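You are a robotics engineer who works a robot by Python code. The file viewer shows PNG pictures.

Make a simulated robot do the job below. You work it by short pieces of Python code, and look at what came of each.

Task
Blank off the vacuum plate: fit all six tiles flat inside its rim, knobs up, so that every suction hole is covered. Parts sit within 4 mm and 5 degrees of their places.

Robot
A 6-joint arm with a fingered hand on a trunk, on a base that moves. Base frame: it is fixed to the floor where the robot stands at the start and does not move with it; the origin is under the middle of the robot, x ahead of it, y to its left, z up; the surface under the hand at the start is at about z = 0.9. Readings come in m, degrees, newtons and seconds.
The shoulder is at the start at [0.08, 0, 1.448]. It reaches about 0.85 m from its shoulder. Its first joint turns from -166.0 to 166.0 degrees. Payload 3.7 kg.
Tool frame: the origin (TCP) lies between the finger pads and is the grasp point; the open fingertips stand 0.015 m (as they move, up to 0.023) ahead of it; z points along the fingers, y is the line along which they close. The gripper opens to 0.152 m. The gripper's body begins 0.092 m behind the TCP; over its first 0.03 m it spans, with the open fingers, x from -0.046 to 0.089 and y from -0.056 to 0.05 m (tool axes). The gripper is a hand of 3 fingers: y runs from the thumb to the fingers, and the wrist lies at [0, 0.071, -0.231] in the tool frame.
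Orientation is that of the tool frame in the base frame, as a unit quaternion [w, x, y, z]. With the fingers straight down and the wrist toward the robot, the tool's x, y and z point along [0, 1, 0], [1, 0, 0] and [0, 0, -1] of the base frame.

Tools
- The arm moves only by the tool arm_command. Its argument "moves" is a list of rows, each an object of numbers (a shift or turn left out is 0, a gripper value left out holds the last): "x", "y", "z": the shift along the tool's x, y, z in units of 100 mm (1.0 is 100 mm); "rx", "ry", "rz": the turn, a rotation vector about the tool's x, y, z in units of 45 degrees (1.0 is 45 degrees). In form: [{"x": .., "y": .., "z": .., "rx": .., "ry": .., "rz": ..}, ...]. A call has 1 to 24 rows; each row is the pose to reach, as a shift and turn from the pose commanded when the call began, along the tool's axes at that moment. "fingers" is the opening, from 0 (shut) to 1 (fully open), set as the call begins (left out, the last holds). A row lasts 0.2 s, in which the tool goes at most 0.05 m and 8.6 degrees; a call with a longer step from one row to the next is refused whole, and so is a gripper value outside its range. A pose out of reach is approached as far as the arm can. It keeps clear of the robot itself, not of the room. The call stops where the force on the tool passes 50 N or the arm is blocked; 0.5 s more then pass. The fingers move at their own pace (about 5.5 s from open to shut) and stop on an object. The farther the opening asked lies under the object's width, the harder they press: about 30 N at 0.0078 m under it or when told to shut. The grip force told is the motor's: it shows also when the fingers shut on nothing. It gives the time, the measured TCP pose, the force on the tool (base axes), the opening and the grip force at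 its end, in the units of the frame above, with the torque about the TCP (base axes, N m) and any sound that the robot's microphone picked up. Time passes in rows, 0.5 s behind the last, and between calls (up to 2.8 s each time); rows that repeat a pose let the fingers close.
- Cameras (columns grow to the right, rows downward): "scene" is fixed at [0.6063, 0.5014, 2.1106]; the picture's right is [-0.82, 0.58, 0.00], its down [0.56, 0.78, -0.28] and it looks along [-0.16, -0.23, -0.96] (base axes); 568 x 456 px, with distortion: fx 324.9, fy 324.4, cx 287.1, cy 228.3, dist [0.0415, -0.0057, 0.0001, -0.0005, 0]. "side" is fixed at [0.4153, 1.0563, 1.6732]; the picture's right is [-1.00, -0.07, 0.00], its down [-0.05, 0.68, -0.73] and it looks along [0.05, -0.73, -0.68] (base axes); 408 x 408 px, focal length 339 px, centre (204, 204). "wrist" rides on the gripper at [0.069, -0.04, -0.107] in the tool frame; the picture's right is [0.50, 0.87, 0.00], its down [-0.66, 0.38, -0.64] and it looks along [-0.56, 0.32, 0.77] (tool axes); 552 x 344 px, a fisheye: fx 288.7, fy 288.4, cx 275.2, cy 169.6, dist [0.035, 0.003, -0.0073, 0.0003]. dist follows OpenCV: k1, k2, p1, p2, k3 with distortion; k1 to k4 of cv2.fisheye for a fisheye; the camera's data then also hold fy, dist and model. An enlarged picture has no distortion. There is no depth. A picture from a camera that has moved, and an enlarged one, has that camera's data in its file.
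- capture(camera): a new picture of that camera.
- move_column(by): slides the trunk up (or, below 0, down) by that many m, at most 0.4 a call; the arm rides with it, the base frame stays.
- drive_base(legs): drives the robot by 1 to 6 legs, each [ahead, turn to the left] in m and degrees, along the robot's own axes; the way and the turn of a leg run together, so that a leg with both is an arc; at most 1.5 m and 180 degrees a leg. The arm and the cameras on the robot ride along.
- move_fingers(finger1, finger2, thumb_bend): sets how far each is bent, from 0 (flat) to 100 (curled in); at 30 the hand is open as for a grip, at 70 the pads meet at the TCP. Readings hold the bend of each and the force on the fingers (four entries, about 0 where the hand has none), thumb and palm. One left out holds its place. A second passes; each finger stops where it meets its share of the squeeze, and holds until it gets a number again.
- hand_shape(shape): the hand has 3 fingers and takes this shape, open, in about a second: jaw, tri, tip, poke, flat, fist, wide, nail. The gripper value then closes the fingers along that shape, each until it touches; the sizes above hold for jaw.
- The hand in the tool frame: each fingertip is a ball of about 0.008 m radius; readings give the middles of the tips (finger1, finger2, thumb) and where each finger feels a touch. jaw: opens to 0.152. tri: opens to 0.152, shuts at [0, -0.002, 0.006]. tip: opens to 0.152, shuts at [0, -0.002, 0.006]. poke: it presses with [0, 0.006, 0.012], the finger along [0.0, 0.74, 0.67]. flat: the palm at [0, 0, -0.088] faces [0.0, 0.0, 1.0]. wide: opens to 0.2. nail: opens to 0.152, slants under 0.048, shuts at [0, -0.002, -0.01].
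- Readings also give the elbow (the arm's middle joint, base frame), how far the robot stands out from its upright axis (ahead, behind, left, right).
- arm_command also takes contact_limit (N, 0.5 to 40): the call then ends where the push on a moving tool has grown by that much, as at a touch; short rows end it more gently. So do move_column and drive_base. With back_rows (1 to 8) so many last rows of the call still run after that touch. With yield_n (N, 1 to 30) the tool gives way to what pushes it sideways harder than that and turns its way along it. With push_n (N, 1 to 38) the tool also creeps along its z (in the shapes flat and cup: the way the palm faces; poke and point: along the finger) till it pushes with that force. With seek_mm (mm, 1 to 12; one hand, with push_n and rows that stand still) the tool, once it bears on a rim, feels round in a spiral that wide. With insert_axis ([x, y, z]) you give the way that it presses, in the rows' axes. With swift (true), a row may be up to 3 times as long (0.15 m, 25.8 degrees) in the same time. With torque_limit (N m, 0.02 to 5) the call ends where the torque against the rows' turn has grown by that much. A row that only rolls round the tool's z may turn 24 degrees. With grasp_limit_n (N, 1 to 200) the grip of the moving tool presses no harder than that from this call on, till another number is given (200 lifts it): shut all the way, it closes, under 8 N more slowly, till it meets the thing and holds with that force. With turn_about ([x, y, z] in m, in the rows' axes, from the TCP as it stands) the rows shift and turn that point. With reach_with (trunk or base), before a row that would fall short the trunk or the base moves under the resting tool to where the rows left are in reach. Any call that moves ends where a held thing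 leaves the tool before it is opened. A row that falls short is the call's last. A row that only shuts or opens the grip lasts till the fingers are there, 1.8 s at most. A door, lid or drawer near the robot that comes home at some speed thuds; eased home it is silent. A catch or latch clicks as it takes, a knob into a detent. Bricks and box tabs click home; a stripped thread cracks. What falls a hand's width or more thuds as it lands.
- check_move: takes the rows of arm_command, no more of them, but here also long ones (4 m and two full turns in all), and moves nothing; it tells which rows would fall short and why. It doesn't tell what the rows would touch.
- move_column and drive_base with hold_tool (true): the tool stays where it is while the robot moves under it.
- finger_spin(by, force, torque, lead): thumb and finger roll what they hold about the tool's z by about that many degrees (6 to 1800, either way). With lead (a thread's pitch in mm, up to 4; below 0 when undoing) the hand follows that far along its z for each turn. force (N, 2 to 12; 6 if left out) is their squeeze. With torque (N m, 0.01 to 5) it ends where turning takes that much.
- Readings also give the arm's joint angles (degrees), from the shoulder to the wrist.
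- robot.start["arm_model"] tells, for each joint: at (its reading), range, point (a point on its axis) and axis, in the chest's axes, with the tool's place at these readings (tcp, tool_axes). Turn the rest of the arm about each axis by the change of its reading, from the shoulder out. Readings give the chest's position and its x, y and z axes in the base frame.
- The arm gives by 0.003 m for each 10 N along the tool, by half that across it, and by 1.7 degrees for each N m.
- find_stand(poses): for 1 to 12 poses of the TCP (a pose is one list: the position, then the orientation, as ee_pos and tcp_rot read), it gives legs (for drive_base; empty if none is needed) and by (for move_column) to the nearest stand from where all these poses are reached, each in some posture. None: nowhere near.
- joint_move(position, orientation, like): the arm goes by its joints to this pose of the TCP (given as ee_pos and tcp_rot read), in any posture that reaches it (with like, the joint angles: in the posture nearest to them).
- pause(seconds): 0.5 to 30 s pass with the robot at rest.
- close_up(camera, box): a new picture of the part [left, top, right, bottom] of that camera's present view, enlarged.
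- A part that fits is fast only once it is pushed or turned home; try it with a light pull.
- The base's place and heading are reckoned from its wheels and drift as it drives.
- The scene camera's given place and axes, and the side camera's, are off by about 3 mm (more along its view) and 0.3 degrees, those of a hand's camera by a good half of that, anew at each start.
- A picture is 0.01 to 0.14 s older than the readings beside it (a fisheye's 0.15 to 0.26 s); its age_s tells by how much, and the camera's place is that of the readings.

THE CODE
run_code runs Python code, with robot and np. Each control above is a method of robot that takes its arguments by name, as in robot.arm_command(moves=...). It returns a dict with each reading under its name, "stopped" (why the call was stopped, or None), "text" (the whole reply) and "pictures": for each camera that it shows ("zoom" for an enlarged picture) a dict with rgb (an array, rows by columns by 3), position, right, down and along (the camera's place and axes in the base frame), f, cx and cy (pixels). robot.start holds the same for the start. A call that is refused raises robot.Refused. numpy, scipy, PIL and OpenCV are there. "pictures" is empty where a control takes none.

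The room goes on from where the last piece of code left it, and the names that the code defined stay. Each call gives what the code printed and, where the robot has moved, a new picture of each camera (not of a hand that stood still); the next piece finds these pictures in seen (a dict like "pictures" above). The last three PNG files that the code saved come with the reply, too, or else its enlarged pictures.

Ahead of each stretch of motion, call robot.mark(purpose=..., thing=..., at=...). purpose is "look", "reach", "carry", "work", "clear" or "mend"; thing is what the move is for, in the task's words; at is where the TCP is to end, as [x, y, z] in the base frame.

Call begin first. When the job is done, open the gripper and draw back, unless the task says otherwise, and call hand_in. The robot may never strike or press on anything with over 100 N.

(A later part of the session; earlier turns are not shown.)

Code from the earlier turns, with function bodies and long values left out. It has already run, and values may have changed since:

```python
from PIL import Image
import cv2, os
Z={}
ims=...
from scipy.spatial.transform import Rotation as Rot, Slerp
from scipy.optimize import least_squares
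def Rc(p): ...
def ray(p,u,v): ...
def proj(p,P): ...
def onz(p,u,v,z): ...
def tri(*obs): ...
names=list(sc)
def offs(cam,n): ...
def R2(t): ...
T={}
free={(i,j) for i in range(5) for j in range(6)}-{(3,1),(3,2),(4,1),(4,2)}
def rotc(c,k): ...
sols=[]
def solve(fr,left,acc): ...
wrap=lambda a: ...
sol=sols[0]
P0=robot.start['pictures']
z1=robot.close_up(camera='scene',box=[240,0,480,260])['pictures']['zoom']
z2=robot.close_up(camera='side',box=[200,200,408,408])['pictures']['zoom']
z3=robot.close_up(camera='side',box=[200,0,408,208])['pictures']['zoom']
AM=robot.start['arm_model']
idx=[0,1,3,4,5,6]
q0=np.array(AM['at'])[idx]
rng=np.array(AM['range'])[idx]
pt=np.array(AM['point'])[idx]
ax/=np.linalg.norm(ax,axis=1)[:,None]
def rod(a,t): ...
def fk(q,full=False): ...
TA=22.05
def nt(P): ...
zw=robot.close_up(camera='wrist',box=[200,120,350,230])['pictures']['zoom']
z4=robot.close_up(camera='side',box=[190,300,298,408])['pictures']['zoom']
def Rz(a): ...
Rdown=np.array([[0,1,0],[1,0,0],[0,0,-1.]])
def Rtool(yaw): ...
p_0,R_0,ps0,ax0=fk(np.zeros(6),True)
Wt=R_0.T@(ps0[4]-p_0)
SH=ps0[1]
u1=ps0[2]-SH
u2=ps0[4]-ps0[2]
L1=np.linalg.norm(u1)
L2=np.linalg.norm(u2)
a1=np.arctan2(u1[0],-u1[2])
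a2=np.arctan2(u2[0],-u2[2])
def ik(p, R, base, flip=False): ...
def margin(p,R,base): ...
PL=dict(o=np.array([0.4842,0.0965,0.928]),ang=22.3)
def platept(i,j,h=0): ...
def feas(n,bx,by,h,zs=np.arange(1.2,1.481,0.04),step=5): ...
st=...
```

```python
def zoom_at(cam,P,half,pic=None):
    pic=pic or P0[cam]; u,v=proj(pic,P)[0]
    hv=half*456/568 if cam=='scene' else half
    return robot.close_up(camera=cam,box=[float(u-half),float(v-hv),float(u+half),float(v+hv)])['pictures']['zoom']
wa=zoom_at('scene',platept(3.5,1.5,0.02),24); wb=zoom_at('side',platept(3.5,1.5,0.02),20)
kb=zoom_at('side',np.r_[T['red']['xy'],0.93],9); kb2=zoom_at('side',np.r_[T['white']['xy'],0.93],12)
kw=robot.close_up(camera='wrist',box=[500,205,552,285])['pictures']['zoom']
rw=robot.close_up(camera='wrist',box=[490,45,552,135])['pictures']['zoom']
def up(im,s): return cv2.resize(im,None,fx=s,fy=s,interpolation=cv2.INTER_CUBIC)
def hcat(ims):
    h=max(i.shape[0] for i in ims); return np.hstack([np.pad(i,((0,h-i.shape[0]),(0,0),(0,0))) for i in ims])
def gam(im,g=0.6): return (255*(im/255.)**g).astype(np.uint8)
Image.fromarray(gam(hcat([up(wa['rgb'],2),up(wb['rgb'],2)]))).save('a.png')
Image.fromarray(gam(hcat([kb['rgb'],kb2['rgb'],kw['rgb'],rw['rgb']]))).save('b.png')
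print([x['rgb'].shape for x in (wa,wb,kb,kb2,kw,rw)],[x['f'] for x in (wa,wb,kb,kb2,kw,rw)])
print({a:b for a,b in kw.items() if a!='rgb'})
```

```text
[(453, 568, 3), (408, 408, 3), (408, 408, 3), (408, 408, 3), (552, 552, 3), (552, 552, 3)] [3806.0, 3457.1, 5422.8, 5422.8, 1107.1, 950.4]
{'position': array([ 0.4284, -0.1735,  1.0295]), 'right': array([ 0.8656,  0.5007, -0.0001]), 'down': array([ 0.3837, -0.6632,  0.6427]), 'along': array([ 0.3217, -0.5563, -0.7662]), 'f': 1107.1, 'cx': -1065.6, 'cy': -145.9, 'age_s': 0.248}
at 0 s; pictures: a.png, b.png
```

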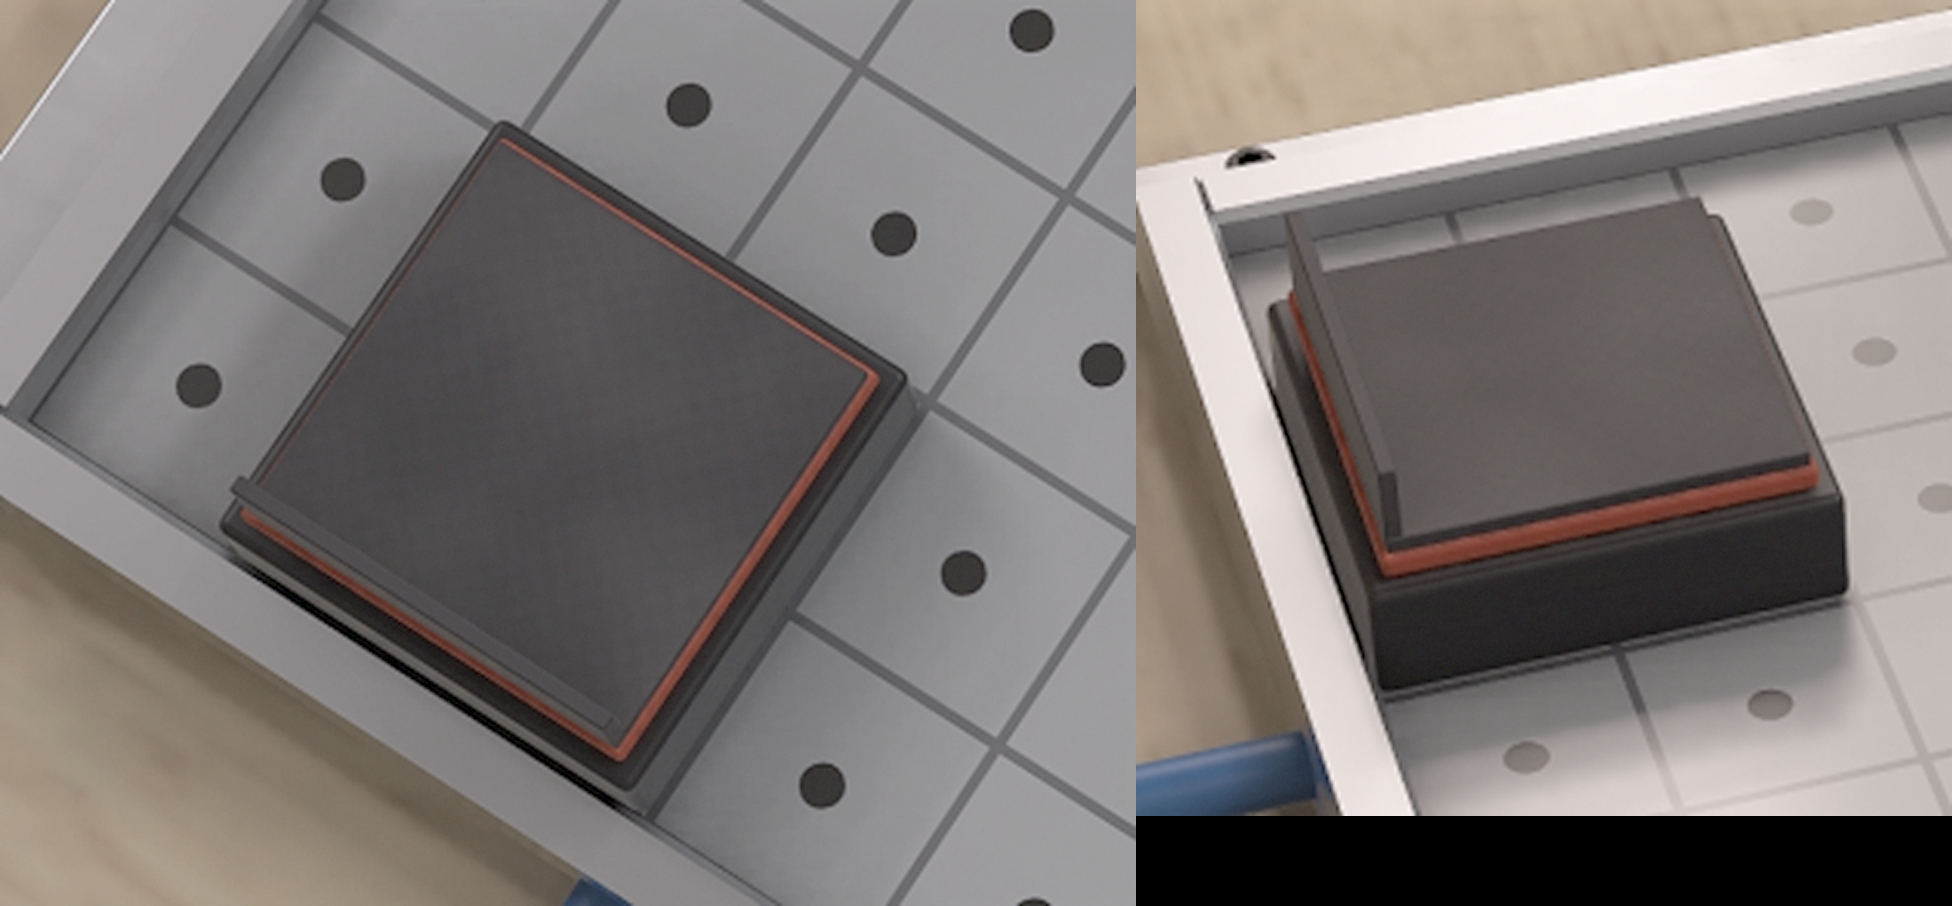

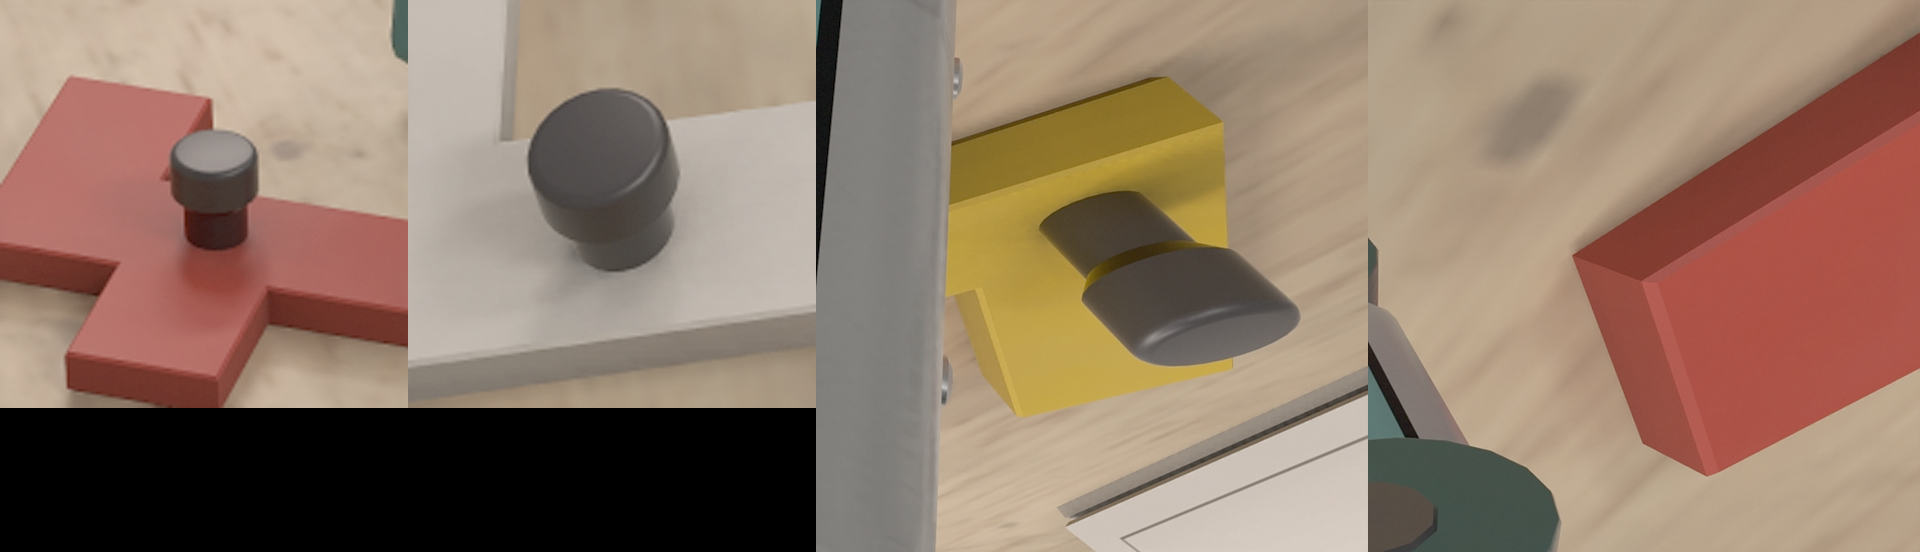

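```python
from scipy.ndimage import map_coordinates, gaussian_filter1d
def adj(p,d):
    q=dict(p); R=Rc(p); q['position']=np.array(p['position'])+R.T@np.array(d[:3])
    U,_,Vt=np.linalg.svd(R); R=U@Vt
    R=Rot.from_rotvec(d[3:6]).as_matrix().T@R; q['right'],q['down'],q['along']=R; return q
def samp(im,uv):
    return np.stack([map_coordinates(im[...,c].astype(np.float32),[uv[...,1],uv[...,0]],order=1,mode='nearest') for c in range(3)],-1)
def inside(p,uv,m=4):
    h,w=p['rgb'].shape[:2]; return (uv[...,0]>m)&(uv[...,0]<w-1-m)&(uv[...,1]>m)&(uv[...,1]<h-1-m)
def edge_search(p,P,D,N,w,sig=0.8):
    # P points, D edge dir, N outward; returns found uv, image normal, strength, inner/outer colour
    uv=proj(p,P); t=proj(p,P+1e-4*D)-uv; t/=np.linalg.norm(t,axis=1)[:,None]; n=np.c_[t[:,1],-t[:,0]]
    n*=np.sign(np.sum(n*(proj(p,P+1e-4*N)-uv),1)+1e-12)[:,None]
    s=np.arange(-w-3,w+3.01,0.25)
    pr=np.mean([samp(p['rgb'],uv[:,None]+k*t[:,None]+s[None,:,None]*n[:,None]) for k in (-1,0,1)],0)
    g=np.linalg.norm(gaussian_filter1d(pr,sig*4,axis=1,order=1),axis=2)*4
    k=12+np.argmax(g[:,12:-12],1); ii=np.arange(len(k))
    a,b,c=g[ii,k-1],g[ii,k],g[ii,k+1]; off=s[k]+0.25*np.clip(0.5*(a-c)/(a-2*b+c-1e-9),-1,1)
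    f=uv+off[:,None]*n
    ok=inside(p,f,4)&inside(p,uv,4)&(b>=a)&(b>=c)&(((P-p['position'])@p['along'])>0.01)
    return f,n,b*ok,pr[ii,k-10],pr[ii,k+10]
def holes(p,cells,w=4,rh=0.0035):
    out=[]; th=np.linspace(0,2*np.pi,24,endpoint=False); N=np.c_[np.cos(th),np.sin(th),0*th]; D=np.c_[-np.sin(th),np.cos(th),0*th]
    for c in cells:
        C=platept(*c)
        if (C-p['position'])@p['along']<0.02 or not inside(p,proj(p,C+1.5*rh*N),2).all(): continue
        good=True
        for ww in (w,max(2,w/2),1.5):
            f,n,s,ci,co=edge_search(p,C+rh*N,D,N,ww); ok=(s>2)&(ci.sum(1)<co.sum(1))
            if ok.sum()<(12 if ww>1.5 else 22): good=False;break
            r=least_squares(lambda x:np.sum((proj(p,C+[x[0],x[1],0]+(rh+x[2])*N)-f)*n,1)[ok],[0,0,0],loss='soft_l1',f_scale=0.3,x_scale=1e-3)
            C=C+[r.x[0],r.x[1],0]
        if good and np.std(r.fun)<0.5 and abs(r.x[2])<0.0006: out.append((c,proj(p,C)[0],rh+r.x[2]))
    return out
TH=0.010; GAP=0.00075; CH=0.0005
def tile_pts(n,pose,campos,step=0.003):
    # local samples: base xy on cell boundary, outward normal, dir, kind (0 bottom, 1 top-outer, 2 top-inner)
    R,t=pose; c=R.T@(np.array(campos)-t); poly=T[n]['poly']*0.04; out=[]
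    for a,b in zip(poly,np.roll(poly,-1,0)):
        L=np.linalg.norm(b-a); d=(b-a)/L; nn=np.array([d[1],-d[0]])
        for s in np.arange(0.004,L-0.0039,step):
            q=a+s*d; v=c-np.r_[q-GAP*nn,TH]; fac=v[:2]@nn/v[2]
            kinds=[0] if fac>0.0 else ([1] if fac>-1 else [2])
            for k in kinds:
                X=np.r_[q-GAP*nn,0 if k==0 else TH]; vis=True
                for z in np.arange(0.001,0.036,0.002):
                    if z<=X[2]: continue
                    Y=X+(c-X)*(z-X[2])/(c[2]-X[2])
                    if z>TH and np.hypot(Y[0],Y[1])<0.0135: vis=False
                    if z<TH+0.002 and cv2.pointPolygonTest((poly*1000).astype(np.float32),(float(Y[0]*1000),float(Y[1]*1000)),True)>0.8: vis=False
                if vis: out.append(np.r_[q,nn,d,k])
    return np.array(out)
def loc3(S,th=None,gap=None,sc_=1):
    th=TH if th is None else th; gap=GAP if gap is None else gap; k=S[:,6]
    return np.c_[S[:,:2]*sc_-(gap+CH*(k==2))[:,None]*S[:,2:4],(k>0)*th-CH*(k==1)]
COL={}
for n in names:
    c=T[n]['cells'][0] if T[n]['cells'][0]!=(0,0) else T[n]['cells'][1]
    COL[n]=samp(Z['scene',n]['rgb'],proj(Z['scene',n],np.r_[T[n]['xy']+R2(T[n]['ang'])@np.array(c)*0.04,0.921]))[0]
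def cang(c,n): return np.degrees(np.arccos(np.clip(c@COL[n]/np.linalg.norm(COL[n])/(np.linalg.norm(c,axis=-1)+1e-6),-1,1)))
def tile_obs(p,n,pose,w,step=0.003):
    R,t=pose; S=tile_pts(n,pose,p['position'],step); z=np.zeros((len(S),1))
    f,nn,s,ci,co=edge_search(p,loc3(S)@R.T+t,np.c_[S[:,4:6],z]@R.T,np.c_[S[:,2:4],z]@R.T,w)
    ok=(s>3)&(cang(ci,n)<(6 if n=='white' else 14))
    if n!='white': ok&=cang(co,n)>cang(ci,n)+2
    return S[ok],f[ok],nn[ok]
# pictures
PZ=[('scene',zoom_at('scene',platept(i,j),46)) for i,j in [(1,1),(3,4)]]+[('side',zoom_at('side',platept(i,j),33)) for i,j in [(1,1),(1,4),(3,4)]]
HO=[(cam,p,holes(p,sorted(free))) for cam,p in PZ]
print([len(h[2]) for h in HO],[np.mean([x[2] for x in h[2]]) for h in HO])
CAM={'scene':np.zeros(6),'side':np.zeros(6),'wrist':np.zeros(6)}
ZT=0.9105
def tpose(n): return Rz(T[n]['ang']),np.r_[T[n]['xy'],ZT]
def fit_tile_single(p,n,pose,ws):
    R,t=pose
    for w in ws:
        S,f,nn=tile_obs(p,n,(R,t),w); L=loc3(S)
        r=least_squares(lambda x:np.r_[np.sum((proj(p,L@(Rz(x[2])@R).T+t+[x[0]/1e3,x[1]/1e3,0])-f)*nn,1),0.01*x],[0,0,0],loss='soft_l1',f_scale=0.5)
        R=Rz(r.x[2])@R;t=t+[r.x[0]/1e3,r.x[1]/1e3,0]
    return (R,t),(S,f,nn),np.std(r.fun)
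TO=[]
for n in names:
    for cam in ('scene','side'):
        pose,ob,sd_=fit_tile_single(Z[cam,n],n,tpose(n),(7,4,2)); TO.append((cam,Z[cam,n],n,ob)); print(n,cam,len(ob[0]),round(sd_,2),pose[1])
print(onz(rw,1573-1368,257,ZT),onz(rw,1643-1368,443,ZT)); R,t=tpose('red'); print(np.c_[T['red']['poly']*0.04,np.zeros(10)]@R.T+t)
print(onz(kw,1222-816,123,ZT+.01)); R,t=tpose('yellow'); print(np.c_[T['yellow']['poly']*0.04,np.zeros(6)]@R.T+t)
```

```text
[22, 22, 21, 21, 18] [np.float64(0.003616951421363156), np.float64(0.003616834546996486), np.float64(0.003631926687138862), np.float64(0.0036319389886540184), np.float64(0.003639819483656193)]
yellow scene 48 0.19 [ 0.7409 -0.1985  0.9105]
yellow side 5 0.25 [ 0.7394 -0.1863  0.9105]
red scene 64 0.44 [ 0.5576 -0.0688  0.9105]
red side 54 0.23 [ 0.5562 -0.0682  0.9105]
blue scene 57 0.23 [0.306  0.5138 0.9105]
blue side 58 0.36 [0.3083 0.5154 0.9105]
green scene 58 0.36 [0.4833 0.6776 0.9105]
green side 60 0.05 [0.4848 0.6763 0.9105]
white scene 58 0.13 [0.6705 0.6054 0.9105]
white side 50 0.74 [0.6719 0.6041 0.9105]
orange scene 65 0.56 [0.6448 0.724  0.9105]
orange side 46 0.26 [0.6458 0.7223 0.9105]
[ 0.5571 -0.1409  0.9105] [ 0.5928 -0.1485  0.9105]
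[[ 0.6212 -0.0595  0.9105]
 [ 0.582  -0.0514  0.9105]
 [ 0.5901 -0.0122  0.9105]
 [ 0.5509 -0.0041  0.9105]
 [ 0.5428 -0.0433  0.9105]
 [ 0.5037 -0.0352  0.9105]
 [ 0.4956 -0.0744  0.9105]
 [ 0.5739 -0.0906  0.9105]
 [ 0.5659 -0.1297  0.9105]
 [ 0.605  -0.1378  0.9105]]
[ 0.708  -0.1828  0.9205]
[[ 0.7512 -0.2207  0.9105]
 [ 0.8271 -0.2459  0.9105]
 [ 0.8397 -0.2079  0.9105]
 [ 0.7258 -0.1702  0.9105]
 [ 0.688  -0.2841  0.9105]
 [ 0.726  -0.2967  0.9105]]
at 0 s; pictures: 032_zoom.png, 033_zoom.png, 034_zoom.png
```

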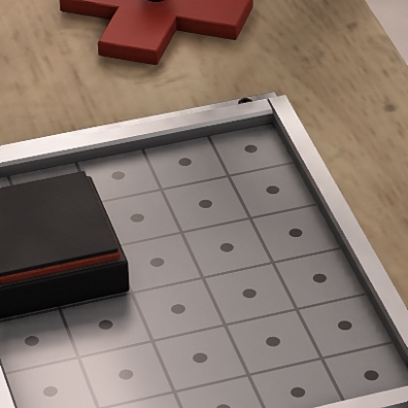

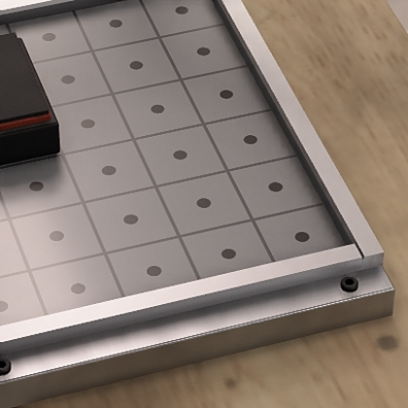

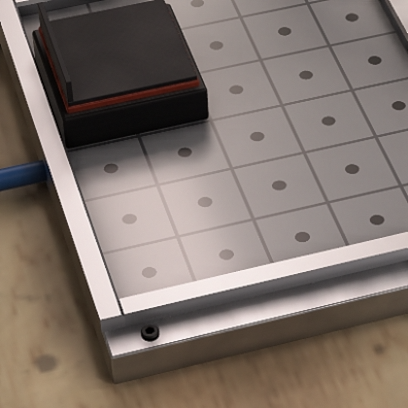

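```python
WO=[(rw,'red',(0.02+GAP,-0.06+GAP,0),(1573-1368,257)),(rw,'red',(0.06-GAP,-0.06+GAP,0),(1643-1368,443)),(rw,'red',(0.02+GAP,-0.06+GAP,TH-CH),(1644-1368,282)),(rw,'red',(0.06-GAP,-0.06+GAP,TH-CH),(1709-1368,476)),
    (kw,'yellow',(-0.02+GAP,0.02-GAP,TH-CH),(1222-816,122)),(kw,'yellow',(0.1-GAP,0.02-GAP,TH),(1233-816,370)),(kw,'yellow',(0.1-GAP,-0.02+GAP,TH),(1020-816,415))]
def ba(TO,extra=None):
    x0=np.r_[CAM['scene'],CAM['side'],CAM['wrist'],PL['o'],PL['ang'],1.0,ZT,TH,GAP,np.concatenate([np.r_[T[n]['xy'],T[n]['ang']] for n in names])]
    def res(x):
        C={'scene':x[:6],'side':x[6:12],'wrist':x[12:18]}; s=x[22]; r=[]
        sg=np.array([.003,.003,.006,.0052,.0052,.0052])
        r+=[C['scene']/sg,C['side']/sg,C['wrist']/sg/0.55]
        for cam,p,hs in HO:
            X=x[18:21]+np.array([[c[0]*.04*s,c[1]*.04*s,0] for c,_,_ in hs])@Rz(x[21]).T
            r.append((proj(adj(p,C[cam]),X)-np.array([h[1] for h in hs])).ravel()/0.3)
        def W(n,L): i=26+3*names.index(n); return L@Rz(x[i+2]).T+[x[i],x[i+1],x[23]]
        for cam,p,n,(S,f,nn) in TO:
            r.append(np.sum((proj(adj(p,C[cam]),W(n,loc3(S,x[24],x[25],s)))-f)*nn,1)/0.8)
        for p,n,L,uv in WO: r.append((proj(adj(p,C['wrist']),W(n,np.array([L])*[s,s,1]))[0]-uv)/3)
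        if extra: r.append(extra(x,C))
        return np.concatenate(r)
    r=least_squares(res,x0,loss='soft_l1',f_scale=2,x_scale='jac')
    return r.x,np.sqrt(np.diag(np.linalg.inv(r.jac.T@r.jac))),r
def setba(x):
    global ZT,TH,GAP
    CAM.update(scene=x[:6],side=x[6:12],wrist=x[12:18]); PL.update(o=x[18:21],ang=x[21]); ZT,TH,GAP=x[23:26]
    for i,n in enumerate(names): T[n]['xy']=x[26+3*i:28+3*i]; T[n]['ang']=x[28+3*i]
x,sd_,r=ba([t for t in TO if len(t[3][0])>20]); setba(x)
for w in (5,3,2):
    TO=[(cam,Z[cam,n],n,tile_obs(adj(Z[cam,n],CAM[cam]),n,tpose(n),w)) for n in names for cam in ('scene','side')]
    x,sd_,r=ba(TO); setba(x)
print([len(t[3][0]) for t in TO]); print(x[:18].reshape(3,6)*1000,x[18:26],sd_[18:26],x[26:].reshape(6,3),np.std(r.fun),r.fun[-14:],sep='\n')
def q2R(q): return Rot.from_quat([q[1],q[2],q[3],q[0]]).as_matrix()
st=robot.start
tips=np.array(st['fingertips'])@q2R(st['tcp_rot']).T+st['ee_pos']; print(tips)
ims=[];TZ=[]
for cam,i in [('scene',0),('scene',2),('side',0),('side',2)]:
    p=zoom_at(cam,tips[i],16); TZ.append((cam,i,p)); im=np.ascontiguousarray(gam(p['rgb']))
    for pp,col in ((p,(255,0,0)),(adj(p,CAM[cam]),(255,255,0))):
        uv=proj(pp,tips[i])[0]; rr=0.008*p['f']/((tips[i]-p['position'])@p['along']); cv2.circle(im,(int(uv[0]*16),int(uv[1]*16)),int(rr*16),col,1,cv2.LINE_AA,4)
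    ims.append(im)
Image.fromarray(hcat(ims)).save('a.png')
```

```text
Traceback (most recent call last):
  File "code11", line 27, in <module>
    TO=[(cam,Z[cam,n],n,tile_obs(adj(Z[cam,n],CAM[cam]),n,tpose(n),w)) for n in names for cam in ('scene','side')]
                        ~~~~~~~~^^^^^^^^^^^^^^^^^^^^^^^^^^^^^^^^^^^^^
  File "code10", line 64, in tile_obs
    f,nn,s,ci,co=edge_search(p,loc3(S)@R.T+t,np.c_[S[:,4:6],z]@R.T,np.c_[S[:,2:4],z]@R.T,w)
                               ~~~~^^^
  File "code10", line 55, in loc3
    th=TH if th is None else th; gap=GAP if gap is None else gap; k=S[:,6]
                                                                    ~^^^^^
IndexError: too many indices for array: array is 1-dimensional, but 2 were indexed
at 0 s; pictures: none, as the robot has not moved
```

```python
print(x[:18].reshape(3,6)*1000,x[18:26]*1000,sd_[18:26]*1000,x[26:].reshape(6,3),np.std(r.fun),r.fun[-14:],sep='\n')
```

```text
[[ 3.1484 -1.2292  0.9904  0.6219 -5.6265  3.5758]
 [-2.0906  0.5126  1.5354  0.0469  0.7625 -3.4295]
 [ 0.1431  0.3882  0.4524 -1.0131  0.6874  0.1447]]
[  485.7209    90.225    922.6265 22181.9627  1000.7351   902.8533    25.9084     1.1858]
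[  1.6315   1.8845   2.5552 113.0133   3.5606   2.5833   4.0345   0.1035]
[[  0.7429  -0.2087 -18.5318]
 [  0.5583  -0.0768 -11.9899]
 [  0.308    0.5105 -39.5749]
 [  0.4862   0.6737  15.5385]
 [  0.6734   0.6008  13.151 ]
 [  0.6473   0.72     0.0533]]
0.5627901228248483
[ 0.7866  0.2292  0.3609 -0.4131 -0.3625  0.2429 -0.7039 -0.7219 -0.5303  1.2404  0.0902 -0.9856  0.5812  0.5517]
at 0 s; pictures: none, as the robot has not moved
```

```python
def tile_pts(n,pose,campos,step=0.003):
    R,t=pose; c=R.T@(np.array(campos)-t); poly=T[n]['poly']*0.04; out=[]; pm=(poly*1000).astype(np.float32)
    for a,b in zip(poly,np.roll(poly,-1,0)):
        L=np.linalg.norm(b-a); d=(b-a)/L; nn=np.array([d[1],-d[0]])
        for s in np.arange(0.004,L-0.0039,step):
            q=a+s*d; v=c-np.r_[q-GAP*nn,TH]; fac=v[:2]@nn/v[2]
            k=0 if fac>0.0 else (1 if fac>-1 else 2)
            X=np.r_[q-GAP*nn,0 if k==0 else TH]; vis=True
            for z in np.arange(0.001,0.038,0.002):
                if z<=X[2]: continue
                Y=X+(c-X)*(z-X[2])/(c[2]-X[2])
                if z>TH and np.hypot(Y[0],Y[1])<0.0135: vis=False
                if k==0 and z<TH+0.002 and cv2.pointPolygonTest(pm,(float(Y[0]*1000),float(Y[1]*1000)),True)>GAP*1000+0.05: vis=False
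            if vis: out.append(np.r_[q,nn,d,k])
    return np.array(out)
TH=0.010;GAP=0.00075
for w in (7,5,3,2,2):
    TO=[(cam,Z[cam,n],n,tile_obs(adj(Z[cam,n],CAM[cam]),n,tpose(n),w)) for n in names for cam in ('scene','side')]
    x,sd_,r=ba(TO); setba(x)
print([len(t[3][0]) for t in TO]); print(x[:18].reshape(3,6)*1000,x[18:26]*1000,sd_[18:26]*1000,x[26:].reshape(6,3),np.std(r.fun),r.fun[-14:],sep='\n')
def q2R(q): return Rot.from_quat([q[1],q[2],q[3],q[0]]).as_matrix()
st=robot.start
tips=np.array(st['fingertips'])@q2R(st['tcp_rot']).T+st['ee_pos']; print(tips)
ims=[];TZ=[]
for cam,i in [('scene',0),('scene',2),('side',0),('side',2)]:
    p=zoom_at(cam,tips[i],16); TZ.append((cam,i,p)); im=np.ascontiguousarray(gam(p['rgb']))
    for pp,col in ((p,(255,0,0)),(adj(p,CAM[cam]),(255,255,0))):
        uv=proj(pp,tips[i])[0]; rr=0.008*p['f']/((tips[i]-p['position'])@p['along']); cv2.circle(im,(int(uv[0]*16),int(uv[1]*16)),int(rr*16),col,1,cv2.LINE_AA,4)
    ims.append(im)
Image.fromarray(hcat(ims)).save('a.png')
```

```text
[119, 82, 129, 118, 102, 114, 121, 118, 121, 101, 94, 87]
[[ 0.1253 -1.576   0.4462  0.9859 -1.7676  4.5863]
 [ 0.012  -0.0213 -1.39   -0.4989  0.4357 -0.3769]
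 [ 0.4012 -0.1784  0.3035 -0.2547  0.5061 -0.4315]]
[  483.6704    90.5786   923.1409 22064.9078  1001.0459   903.8815    11.2711     0.8559]
[  1.5489   1.8347   2.5165 108.9287   3.539    2.5475   0.1057   0.0197]
[[  0.7375  -0.2073 -18.5568]
 [  0.5564  -0.0765 -11.9741]
 [  0.3068   0.5121 -39.7038]
 [  0.4852   0.6747  15.4126]
 [  0.6721   0.6011  12.8271]
 [  0.6469   0.7207   0.0859]]
0.6161180784336105
[ 0.5162  0.0082  0.4261  0.0657 -0.3745  0.0886 -0.4072 -0.1168 -0.2618 -0.1681  0.3415 -0.7768 -0.0899  0.9535]
[[ 0.5122 -0.1691  0.9179]
 [ 0.5114 -0.3154  0.9174]
 [ 0.385  -0.2422  0.9183]]
at 0 s; pictures: a.png
```

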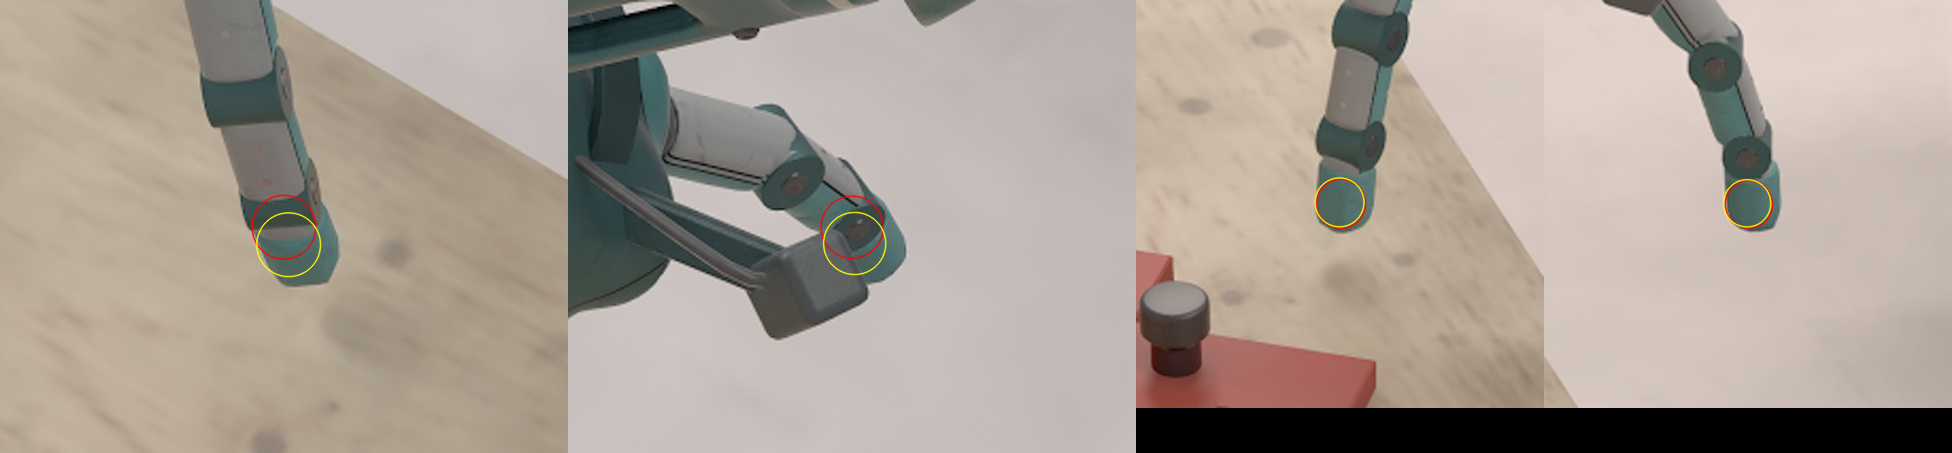

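```python
tipuv=[(302,252),(304,250),(208,205),(210,206)]
def ex(x,C): return np.concatenate([(proj(adj(p,C[cam]),tips[i])[0]-uv)/4 for (cam,i,p),uv in zip(TZ,tipuv)]+[[(x[22]-1)/0.001]])
x,sd_,r=ba(TO,ex); setba(x)
print(x[:18].reshape(3,6)*1000,x[18:26]*1000,sd_[18:26]*1000,x[26:].reshape(6,3),np.std(r.fun),r.fun[-23:],sep='\n')
A=lambda p,cam: adj(p,CAM[cam])
def inplate(P): return Rz(PL['ang']).T@(P-PL['o'])*1000
for nm,a,b in [('top',(868,373),(1810,453)),('top',(500,142),(1701,199)),('fence',(604,727),(1379,473)),('fence',(231,489),(1287,214)),('base',(906,377),(1842,492)),('base',(626,790),(1376,594)),('bot',(919,407),(1847,592)),('rimcorner bottom',(33,417),(1229,257))]:
    P,e=tri((A(wa,'scene'),a[0]/2-.25,a[1]/2-.25),(A(wb,'side'),(b[0]-1136)/2-.25,b[1]/2-.25)); print(nm,inplate(P),e[0]*1000)
# knob from wrist zoom overlay
def circ(C,r,n=60): th=np.linspace(0,2*np.pi,n); return C+r*np.c_[np.cos(th),np.sin(th),0*th]
def draw(im,p,P,col=(0,255,255),s=1): cv2.polylines(im,[np.round(np.clip(((proj(p,P)+.5)*s-.5),-5000,5000)*16).astype(np.int32)],False,col,1,cv2.LINE_AA,4)
ims=[]
for p,cam,n in [(kb,'side','red'),(kb2,'side','white'),(kw,'wrist','yellow')]:
    im=np.ascontiguousarray(gam(p['rgb']))
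    for z,rr in [(TH,0.008),(TH+0.014,0.011),(TH+0.026,0.011)]: draw(im,A(p,cam),circ(np.r_[T[n]['xy'],ZT+z],rr))
    ims.append(im)
Image.fromarray(hcat(ims)).save('a.png')
```

```text
[[-2.437  -3.4016  2.4667  1.205  -2.3691  3.1326]
 [ 0.2868 -2.1208  2.5808 -0.416  -0.7054 -1.4213]
 [ 0.6148  2.0822  3.6297 -1.2441  1.1931 -0.4005]]
[  485.1508    86.9538   922.5655 22153.4149  1000.3841   903.2936    11.273      0.8571]
[ 0.6785  1.1915  1.3532 95.8807  0.9732  1.3595  0.0998  0.0194]
[[  0.7393  -0.2104 -18.4669]
 [  0.5581  -0.0799 -11.8849]
 [  0.3077   0.5079 -39.615 ]
 [  0.4858   0.6707  15.501 ]
 [  0.6726   0.5974  12.9162]
 [  0.6473   0.7169   0.175 ]]
0.6185025931887098
[ 0.4038  0.0663  0.4153  0.1341 -0.4255  0.2049 -0.3643  0.0067 -0.1923 -0.1204  0.4674 -0.9312 -0.0202  0.8257 -0.1802 -0.6074 -0.9679 -0.5166 -0.0132
  0.3083 -0.3035  0.2599  0.3841]
top [105.2555  95.302   28.6976] 0.13968537581561238
top [105.1124  25.4897  27.9249] 0.2719185054352883
fence [174.4853  95.0207  42.7827] 0.022055919375056837
fence [174.4039  25.6672  42.0359] 0.2486307446838673
base [101.5713  99.5024  22.829 ] 0.35616540060870766
base [178.4296  99.1168  21.7693] 0.6742707735422536
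bot [101.596   99.6602   1.4735] 0.26767523629069745
rimcorner bottom [178.6575 -19.1933  -0.227 ] 0.060178385836065135
at 0 s; pictures: a.png
```

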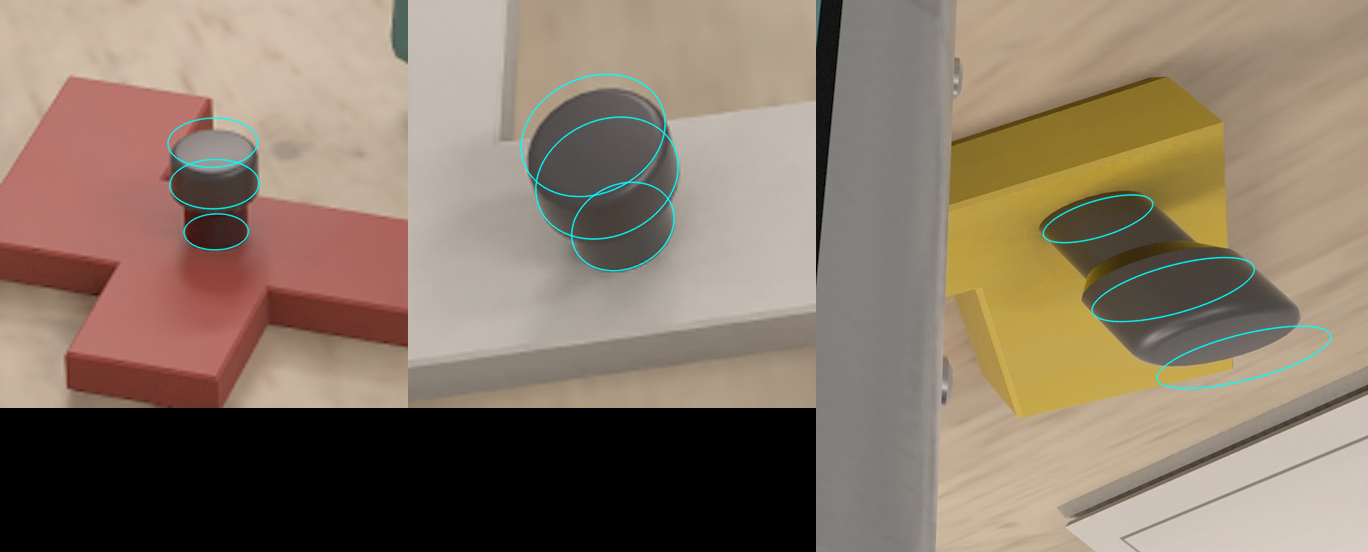

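```python
for n in names: T[n]['turn']=wrap(PL['ang']+90*T[n]['k']-T[n]['ang'])
n='red'; pk=np.r_[T[n]['xy'],ZT+0.040]; pl=platept(*T[n]['cell'],0.040)
for yaw in list(range(-110,-50,10))+list(range(50,110,10)):
    print(yaw,[[round(float(margin(P,Rtool(y),(0,0,0,z)))) for P,y in [(pk,yaw),(pk+[0,0,.05],yaw),(pl,yaw+T[n]['turn']),(pl+[0,0,.04],yaw+T[n]['turn'])]] for z in (1.4477,1.479)])
# fingertips in the wrist picture
ims=[]
for i in range(3):
    u,v=proj(P0['wrist'],tips[i])[0]; p=robot.close_up(camera='wrist',box=[u-45,v-45,u+45,v+45])['pictures']['zoom']; im=np.ascontiguousarray(gam(p['rgb']))
    for pp,col in ((p,(255,0,0)),(A(p,'wrist'),(255,255,0))):
        d=tips[i]-pp['position']; d/=np.linalg.norm(d); e1=np.cross(d,[0,0,1]); e1/=np.linalg.norm(e1); e2=np.cross(d,e1); th=np.linspace(0,6.29,50)
        draw(im,pp,tips[i]+0.008*(np.outer(np.cos(th),e1)+np.outer(np.sin(th),e2)),col)
    ims.append(im)
Image.fromarray(hcat(ims)).save('a.png')
Rt=q2R(st['tcp_rot']); print(Rt.T@(P0['wrist']['position']-st['ee_pos']),Rc(P0['wrist'])@Rt)
```

```text
-110 [[21, 14, 4, -2], [27, 18, 9, 3]]
-100 [[17, 9, 9, 3], [23, 14, 14, 8]]
-90 [[13, 4, 14, 8], [19, 9, 19, 13]]
-80 [[9, 0, 19, 13], [10, 5, 24, 18]]
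-70 [[7, -4, 24, 18], [1, 2, 29, 23]]
-60 [[5, -7, 29, 23], [-99, 0, 35, 28]]
50 [[6, -4, 23, 17], [0, 2, 29, 22]]
60 [[9, 0, 18, 12], [9, 5, 23, 17]]
70 [[12, 4, 13, 7], [19, 9, 18, 12]]
80 [[16, 8, 8, 2], [22, 13, 13, 7]]
90 [[21, 13, 3, -3], [26, 18, 8, 2]]
100 [[26, 18, -1, -7], [31, 23, 4, -3]]
[ 0.0688 -0.041  -0.1056] [[ 0.5007  0.8656  0.0001]
 [-0.6632  0.3837 -0.6427]
 [-0.5563  0.3217  0.7662]]
at 0 s; pictures: a.png
```

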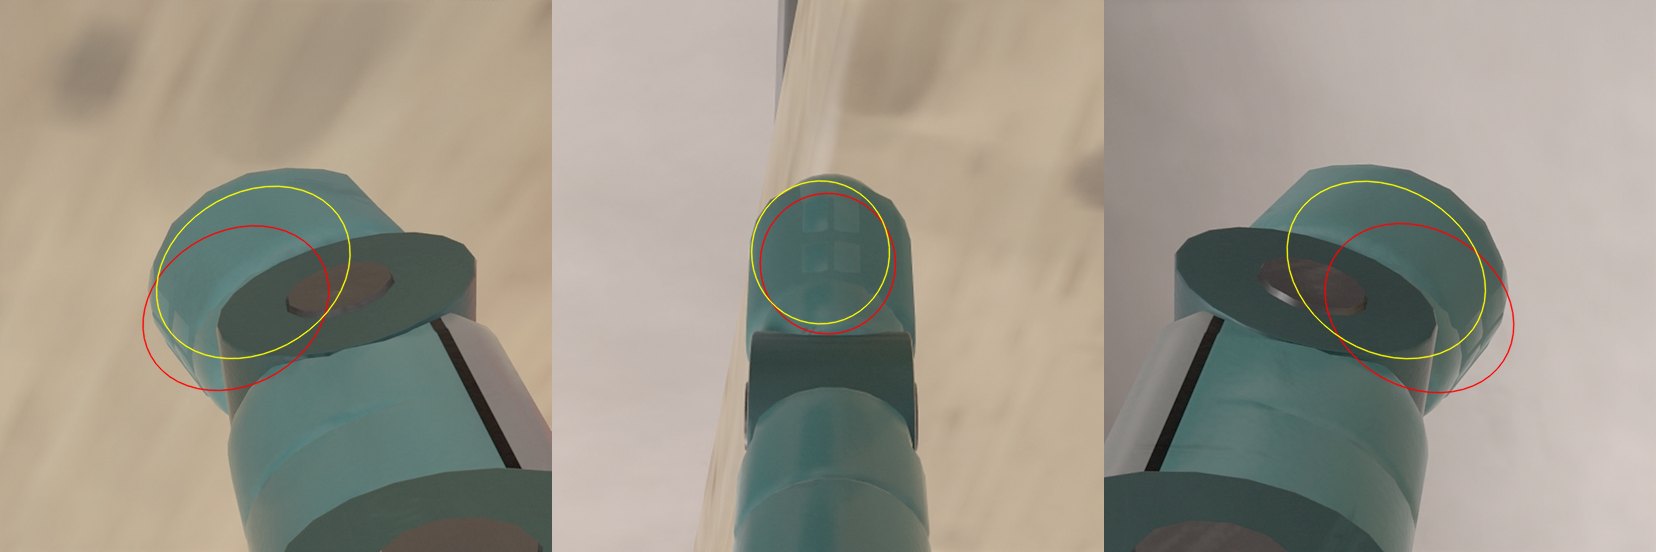

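```python
from scipy.interpolate import PchipInterpolator, BSpline
S_={'r':robot.start}; LOG=[]
def upd(r,show=True):
    S_['r']=r
    if show:
        R=q2R(r['tcp_rot'])
        print('t',r['time_s'],'stop',r['stopped'],'pos',r['ee_pos'],'yaw %.2f'%yawof(R),'tilt',np.round(np.degrees(R[:2,2]),2),'F',r['contact_force'],'open',r['opening'],'grip',r['gripper_force'],'ff',r['finger forces'],'q',r['joint angles'],'chest',r['chest position'])
    return r
def yawof(R): M=R@Rdown.T; return np.degrees(np.arctan2(M[1,0]-M[0,1],M[0,0]+M[1,1]))
def cur(): r=S_['r']; return np.array(r['ee_pos']),q2R(r['tcp_rot'])
def curbase():
    r=S_['r']; c=r['chest position']; a=r['chest axes'][0]; return (c[0],c[1],np.degrees(np.arctan2(a[1],a[0])),c[2])
def torows(poses):
    p,R=cur(); rows=[]
    for P,Q in poses:
        d=R.T@(P-p)*10; w=np.degrees(Rot.from_matrix(R.T@Q).as_rotvec())/45
        rows.append(dict(zip(['x','y','z','rx','ry','rz'],map(float,np.r_[d,w]))))
    return rows
def v2pose(v): return np.array(v[:3]),Rot.from_rotvec(np.radians([v[4],v[5],0])).as_matrix()@Rtool(v[3])
def pose2v(p,R,near=None):
    y=yawof(R); t=np.degrees(Rot.from_matrix(R@Rtool(y).T).as_rotvec())
    if near is not None: y=near+wrap(y-near)
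    return np.r_[p,y,t[:2]]
def spline(ctrl,dp=0.04,da=7.8,nmin=1,start=None):
    # clamped B-spline from the present pose by control points [x,y,z,yaw,(tiltx,tilty)]
    C=[np.r_[c,np.zeros(6-len(c))] for c in ctrl]; C=np.array([pose2v(*cur(),near=C[0][3]) if start is None else start]+C); k=min(2,len(C)-1)
    B=BSpline(np.r_[[0]*k,np.linspace(0,1,len(C)-k+1),[1]*k],C,k); V=B(np.linspace(0,1,600)); D=np.diff(V,axis=0)
    c=np.r_[0,np.cumsum(np.maximum(np.linalg.norm(D[:,:3],axis=1)/dp,np.linalg.norm(D[:,3:],axis=1)/da)+1e-9)]
    N=max(nmin,int(np.ceil(c[-1]+1))); w=np.ones(N); w[0]=w[-1]=0.5; s=np.cumsum(w)/w.sum()*c[-1]
    return np.array([np.interp(s,c,V[:,i]) for i in range(6)]).T
def margins(V,base=None): return [round(float(margin(*v2pose(v),base or curbase()))) for v in V]
def go(V,**kw):
    return upd(robot.arm_command(moves=torows([v2pose(v) for v in V]),**kw))
x,y=T['red']['xy']
s0=pose2v(*cur()); s0[2]+=0.03
V=spline([[0.475,-0.22,0.995,22],[x,y,1.0,62],[x,y,0.975,72]],start=s0)
print(V,margins(V,(0,0,0,1.4777)))
px,py,pz=platept(*T['red']['cell'])
V=spline([[x,y,1.0,72],[0.548,0.045,1.003,0],[px,py,1.003,-70],[px,py,0.998,-74]],start=np.r_[x,y,0.943,72,0,0])
print(V,margins(V,(0,0,0,1.4777)))
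```

```text
[[ 0.4706 -0.2383  0.9604  3.6     0.      0.    ]
 [ 0.4744 -0.2283  0.9719 10.8     0.      0.    ]
 [ 0.4803 -0.2154  0.9815 18.      0.      0.    ]
 [ 0.4884 -0.1995  0.9889 25.2     0.      0.    ]
 [ 0.4989 -0.1805  0.9941 32.4     0.      0.    ]
 [ 0.5117 -0.1582  0.9971 39.6     0.      0.    ]
 [ 0.5262 -0.1337  0.9977 46.8     0.      0.    ]
 [ 0.5393 -0.1117  0.9962 54.      0.      0.    ]
 [ 0.55   -0.0936  0.9917 61.2     0.      0.    ]
 [ 0.557  -0.0819  0.9825 68.4     0.      0.    ]
 [ 0.5581 -0.0799  0.975  72.      0.      0.    ]] [-3, -5, -6, -6, -6, -4, -2, 1, 5, 10, 13]
[[  0.558   -0.0779   0.9619  70.8076   0.       0.    ]
 [  0.5569  -0.0653   0.9852  63.5617   0.       0.    ]
 [  0.5559  -0.0524   0.9942  56.126    0.       0.    ]
 [  0.5548  -0.0395   0.9988  48.6902   0.       0.    ]
 [  0.5538  -0.0266   1.001   41.2544   0.       0.    ]
 [  0.5527  -0.0137   1.0016  33.8187   0.       0.    ]
 [  0.5513  -0.0007   1.0019  26.3829   0.       0.    ]
 [  0.5494   0.0124   1.0021  18.9471   0.       0.    ]
 [  0.5469   0.0256   1.0024  11.5114   0.       0.    ]
 [  0.544    0.0389   1.0025   4.0756   0.       0.    ]
 [  0.5405   0.0523   1.0027  -3.3602   0.       0.    ]
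 [  0.5366   0.0658   1.0028 -10.796    0.       0.    ]
 [  0.5321   0.0794   1.0029 -18.2317   0.       0.    ]
 [  0.5271   0.0932   1.003  -25.6675   0.       0.    ]
 [  0.5215   0.107    1.003  -33.1033   0.       0.    ]
 [  0.5156   0.1209   1.003  -40.539    0.       0.    ]
 [  0.5098   0.1346   1.0028 -47.9748   0.       0.    ]
 [  0.5041   0.1479   1.0024 -55.4106   0.       0.    ]
 [  0.4986   0.1607   1.0017 -62.8463   0.       0.    ]
 [  0.4937   0.1723   1.0001 -70.2821   0.       0.    ]
 [  0.492    0.1761   0.998  -74.       0.       0.    ]] [15, 6, 1, -3, -6, -9, -10, -12, -13, -14, -15, -15, -14, -13, -11, -8, -4, 0, 4, 9, 11]
at 0 s; pictures: none, as the robot has not moved
```

```python
def cons(v,base):
    p,R=v2pose(v); B=Rz(base[2]); w=B.T@(p+R@Wt-[base[0],base[1],base[3]])-SH; d=np.linalg.norm(w); dm=L1+L2-0.0005
    if d>dm: p=p-B@(w*(1-dm/d))
    q,_,e=ik(p,R,base)
    return np.r_[q-rng[:,0],rng[:,1]-q,(L1+L2-d)*1000-2,(e[2]-1.04)*1000]
def fixpath(V,base=None,m=2.5):
    base=base or curbase(); N=len(V)
    if min(cons(v,base).min() for v in V)>m-1: return V
    s=np.arange(1,N+1)/N; Bs=np.array([np.sin(np.pi*k*s)*np.sin(np.pi*s) for k in (1,2,3,4)]).T
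    def mk(x): W=V.copy(); D=Bs@x.reshape(4,4); W[:,:2]+=D[:,:2]/1000; W[:,4:]+=D[:,2:]/8; return W
    def res(x): return np.r_[np.concatenate([np.minimum(cons(v,base)-m,0) for v in mk(x)]),(0.01*x.reshape(4,4)*np.array([1,2,3,4])[:,None]).ravel()]
    return mk(least_squares(res,np.zeros(16),max_nfev=30).x)
b=(0,0,0,1.4777)
V2=fixpath(V,b); print(V2,margins(V2,b))
V=spline([[0.485,-0.235,0.985,15],[x,y-0.02,0.997,55],[x,y,0.98,72]],start=s0)
V=fixpath(V,b); print(V,margins(V,b))
```

```text
[[  0.56    -0.0779   0.9619  70.8076   0.0245  -0.1635]
 [  0.5646  -0.0654   0.9852  63.5617   0.0977  -0.6664]
 [  0.5718  -0.0523   0.9942  56.126    0.2176  -1.5328]
 [  0.5802  -0.0386   0.9988  48.6902   0.3774  -2.7658]
 [  0.5886  -0.024    1.001   41.2544   0.5631  -4.3121]
 [  0.5957  -0.0086   1.0016  33.8187   0.7531  -6.0423]
 [  0.6007   0.0075   1.0019  26.3829   0.9208  -7.7591]
 [  0.6035   0.024    1.0021  18.9471   1.0402  -9.2338]
 [  0.6045   0.0407   1.0024  11.5114   1.0922 -10.2581]
 [  0.6041   0.0574   1.0025   4.0756   1.0702 -10.6935]
 [  0.6027   0.0741   1.0027  -3.3602   0.9808 -10.5002]
 [  0.6001   0.0904   1.0028 -10.796    0.842   -9.7375]
 [  0.5954   0.1061   1.0029 -18.2317   0.6777  -8.5393]
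 [  0.5878   0.1206   1.003  -25.6675   0.5114  -7.0758]
 [  0.5766   0.1334   1.003  -33.1033   0.3612  -5.5165]
 [  0.5617   0.1441   1.003  -40.539    0.2373  -4.005 ]
 [  0.5443   0.1526   1.0028 -47.9748   0.1428  -2.6498]
 [  0.5261   0.1598   1.0024 -55.4106   0.0758  -1.5276]
 [  0.5093   0.1667   1.0017 -62.8463   0.0322  -0.6907]
 [  0.4965   0.1739   1.0001 -70.2821   0.0078  -0.1745]
 [  0.492    0.1761   0.998  -74.       0.      -0.    ]] [15, 8, 4, 3, 2, 3, 4, 3, 3, 2, 3, 4, 5, 4, 3, 2, 2, 4, 6, 9, 11]
[[ 0.48   -0.2479  0.9609  3.6    -0.0372 -0.5813]
 [ 0.4999 -0.2539  0.9722 10.8    -0.2517 -2.0733]
 [ 0.512  -0.2474  0.9805 18.     -0.6923 -3.7279]
 [ 0.5187 -0.2278  0.9864 25.2    -1.0648 -4.5951]
 [ 0.5318 -0.2044  0.9901 32.4    -1.0177 -4.2278]
 [ 0.5508 -0.1815  0.9921 39.6    -0.6256 -3.0869]
 [ 0.5622 -0.1567  0.9925 46.8    -0.294  -2.0067]
 [ 0.5612 -0.1278  0.9913 54.     -0.212  -1.3219]
 [ 0.557  -0.1018  0.9883 61.2    -0.1924 -0.7853]
 [ 0.5572 -0.0852  0.9833 68.4    -0.0795 -0.2519]
 [ 0.5581 -0.0799  0.98   72.     -0.     -0.    ]] [2, 4, 5, 2, 3, 6, 9, 8, 8, 10, 12]
at 0 s; pictures: none, as the robot has not moved
```

```python
def fixpath(V,base=None,m=2.5):
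    base=base or curbase(); N=len(V)
    if min(cons(v,base).min() for v in V)>m-1: return V
    s=np.arange(1,N+1)/N; Bs=np.array([np.sin(np.pi*k*s)*np.abs(np.sin(np.pi*s))**0.5 for k in (1,2)]).T
    def mk(x): W=V.copy(); D=Bs@x.reshape(2,4); W[:,:2]+=D[:,:2]/1000; W[:,4:]+=D[:,2:]/8; return W
    def res(x): return np.r_[np.concatenate([np.minimum(cons(v,base)-m,0) for v in mk(x)]),(0.01*x.reshape(2,4)*np.array([1,2])[:,None]).ravel()]
    return mk(least_squares(res,np.zeros(8),max_nfev=30).x)
robot.mark(purpose='reach',thing='red tile',at=[float(x),float(y),0.943])
upd(robot.move_column(by=0.03))
V=fixpath(spline([[0.485,-0.235,0.985,15],[x,y-0.02,0.997,55],[x,y,0.972,72]],da=5.5)); print(V,margins(V))
go(V,fingers=0.27); print(S_['r']['text'])
```

```text
t 1.0 stop None pos [0.4687, -0.2424, 0.9524] yaw 0.00 tilt [0. 0.] F [0.8, 0.1, 0.7] open 0.1517 grip 0.1 ff [0.0, 0.1, 0.1, 0.0, 0.1, 0.0] q [27.8, 45.4, 0.0, 34.4, -19.3, -115.1, -30.4] chest [0.0009, -0.0005, 1.48]
[[ 0.4763 -0.248   0.9577  2.5714 -0.0389 -0.6456]
 [ 0.4901 -0.2543  0.9669  7.7143 -0.1115 -1.7319]
 [ 0.5045 -0.258   0.9743 12.8571 -0.208  -2.9114]
 [ 0.517  -0.2567  0.9802 18.     -0.3232 -3.9536]
 [ 0.5265 -0.2484  0.9848 23.1429 -0.4482 -4.692 ]
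 [ 0.5325 -0.2329  0.9882 28.2857 -0.57   -5.0335]
 [ 0.5358 -0.2109  0.9905 33.4286 -0.6715 -4.9632]
 [ 0.5373 -0.1848  0.9918 38.5714 -0.7349 -4.5346]
 [ 0.5379 -0.1588  0.9921 43.7143 -0.7452 -3.8485]
 [ 0.539  -0.1351  0.9913 48.8571 -0.6946 -3.0259]
 [ 0.5416 -0.1154  0.9894 54.     -0.5853 -2.1813]
 [ 0.5459 -0.1003  0.9862 59.1429 -0.431  -1.4041]
 [ 0.5511 -0.0896  0.9816 64.2857 -0.2564 -0.7522]
 [ 0.5558 -0.0824  0.9756 69.4286 -0.0956 -0.2622]
 [ 0.5581 -0.0799  0.972  72.     -0.     -0.    ]] [2, 5, 4, 5, 9, 7, 5, 4, 3, 2, 3, 5, 8, 12, 13]
t 4.5 stop None pos [0.5584, -0.0781, 0.9726] yaw 72.05 tilt [-0.26 -0.19] F [-1.0, -1.1, 0.1] open 0.0406 grip 0.1 ff [0.0, 0.0, 0.0, 0.0, 0.0, 0.0] q [1.1, 38.0, 0.0, 53.7, -39.1, -102.2, -78.1] chest [0.0007, -0.0003, 1.4799]
time_s: 4.5
ee_pos: [0.5584, -0.0781, 0.9726]
tcp_rot: [-0.002, 0.156, 0.988, -0.002]
contact_force: [-1.0, -1.1, 0.1]
wrist_torque: [0.04, -0.02, 0.0]
opening: 0.0406
gripper_force: 0.1
shape: jaw
bend: [60.0, 60.0, 59.0]
finger forces: [0.0, 0.0, 0.0, 0.0, 0.0, 0.0]
fingertips: [[0.0238, 0.0137, 0.0064], [-0.0237, 0.0142, 0.006], [0.0006, -0.0292, 0.0066]]
joint angles: [1.1, 38.0, 0.0, 53.7, -39.1, -102.2, -78.1]
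elbow: [0.3168, -0.0043, 1.2287]
joints allow a turn about the tool's z of: [40.0, -90.0]
trunk travel left (down, up): [-0.838, 0.002]
robot x, y, heading: [-0.0008, 0.002, -0.1]
stands out: [0.628, 0.268, 0.304, 0.304]
chest position: [0.0007, -0.0003, 1.4799]
chest axes: [[1.0, 0.0, 0.0001], [0.0, 1.0, -0.0001], [-0.0001, 0.0001, 1.0]]
at 4 s; pictures: scene, wrist, side
```

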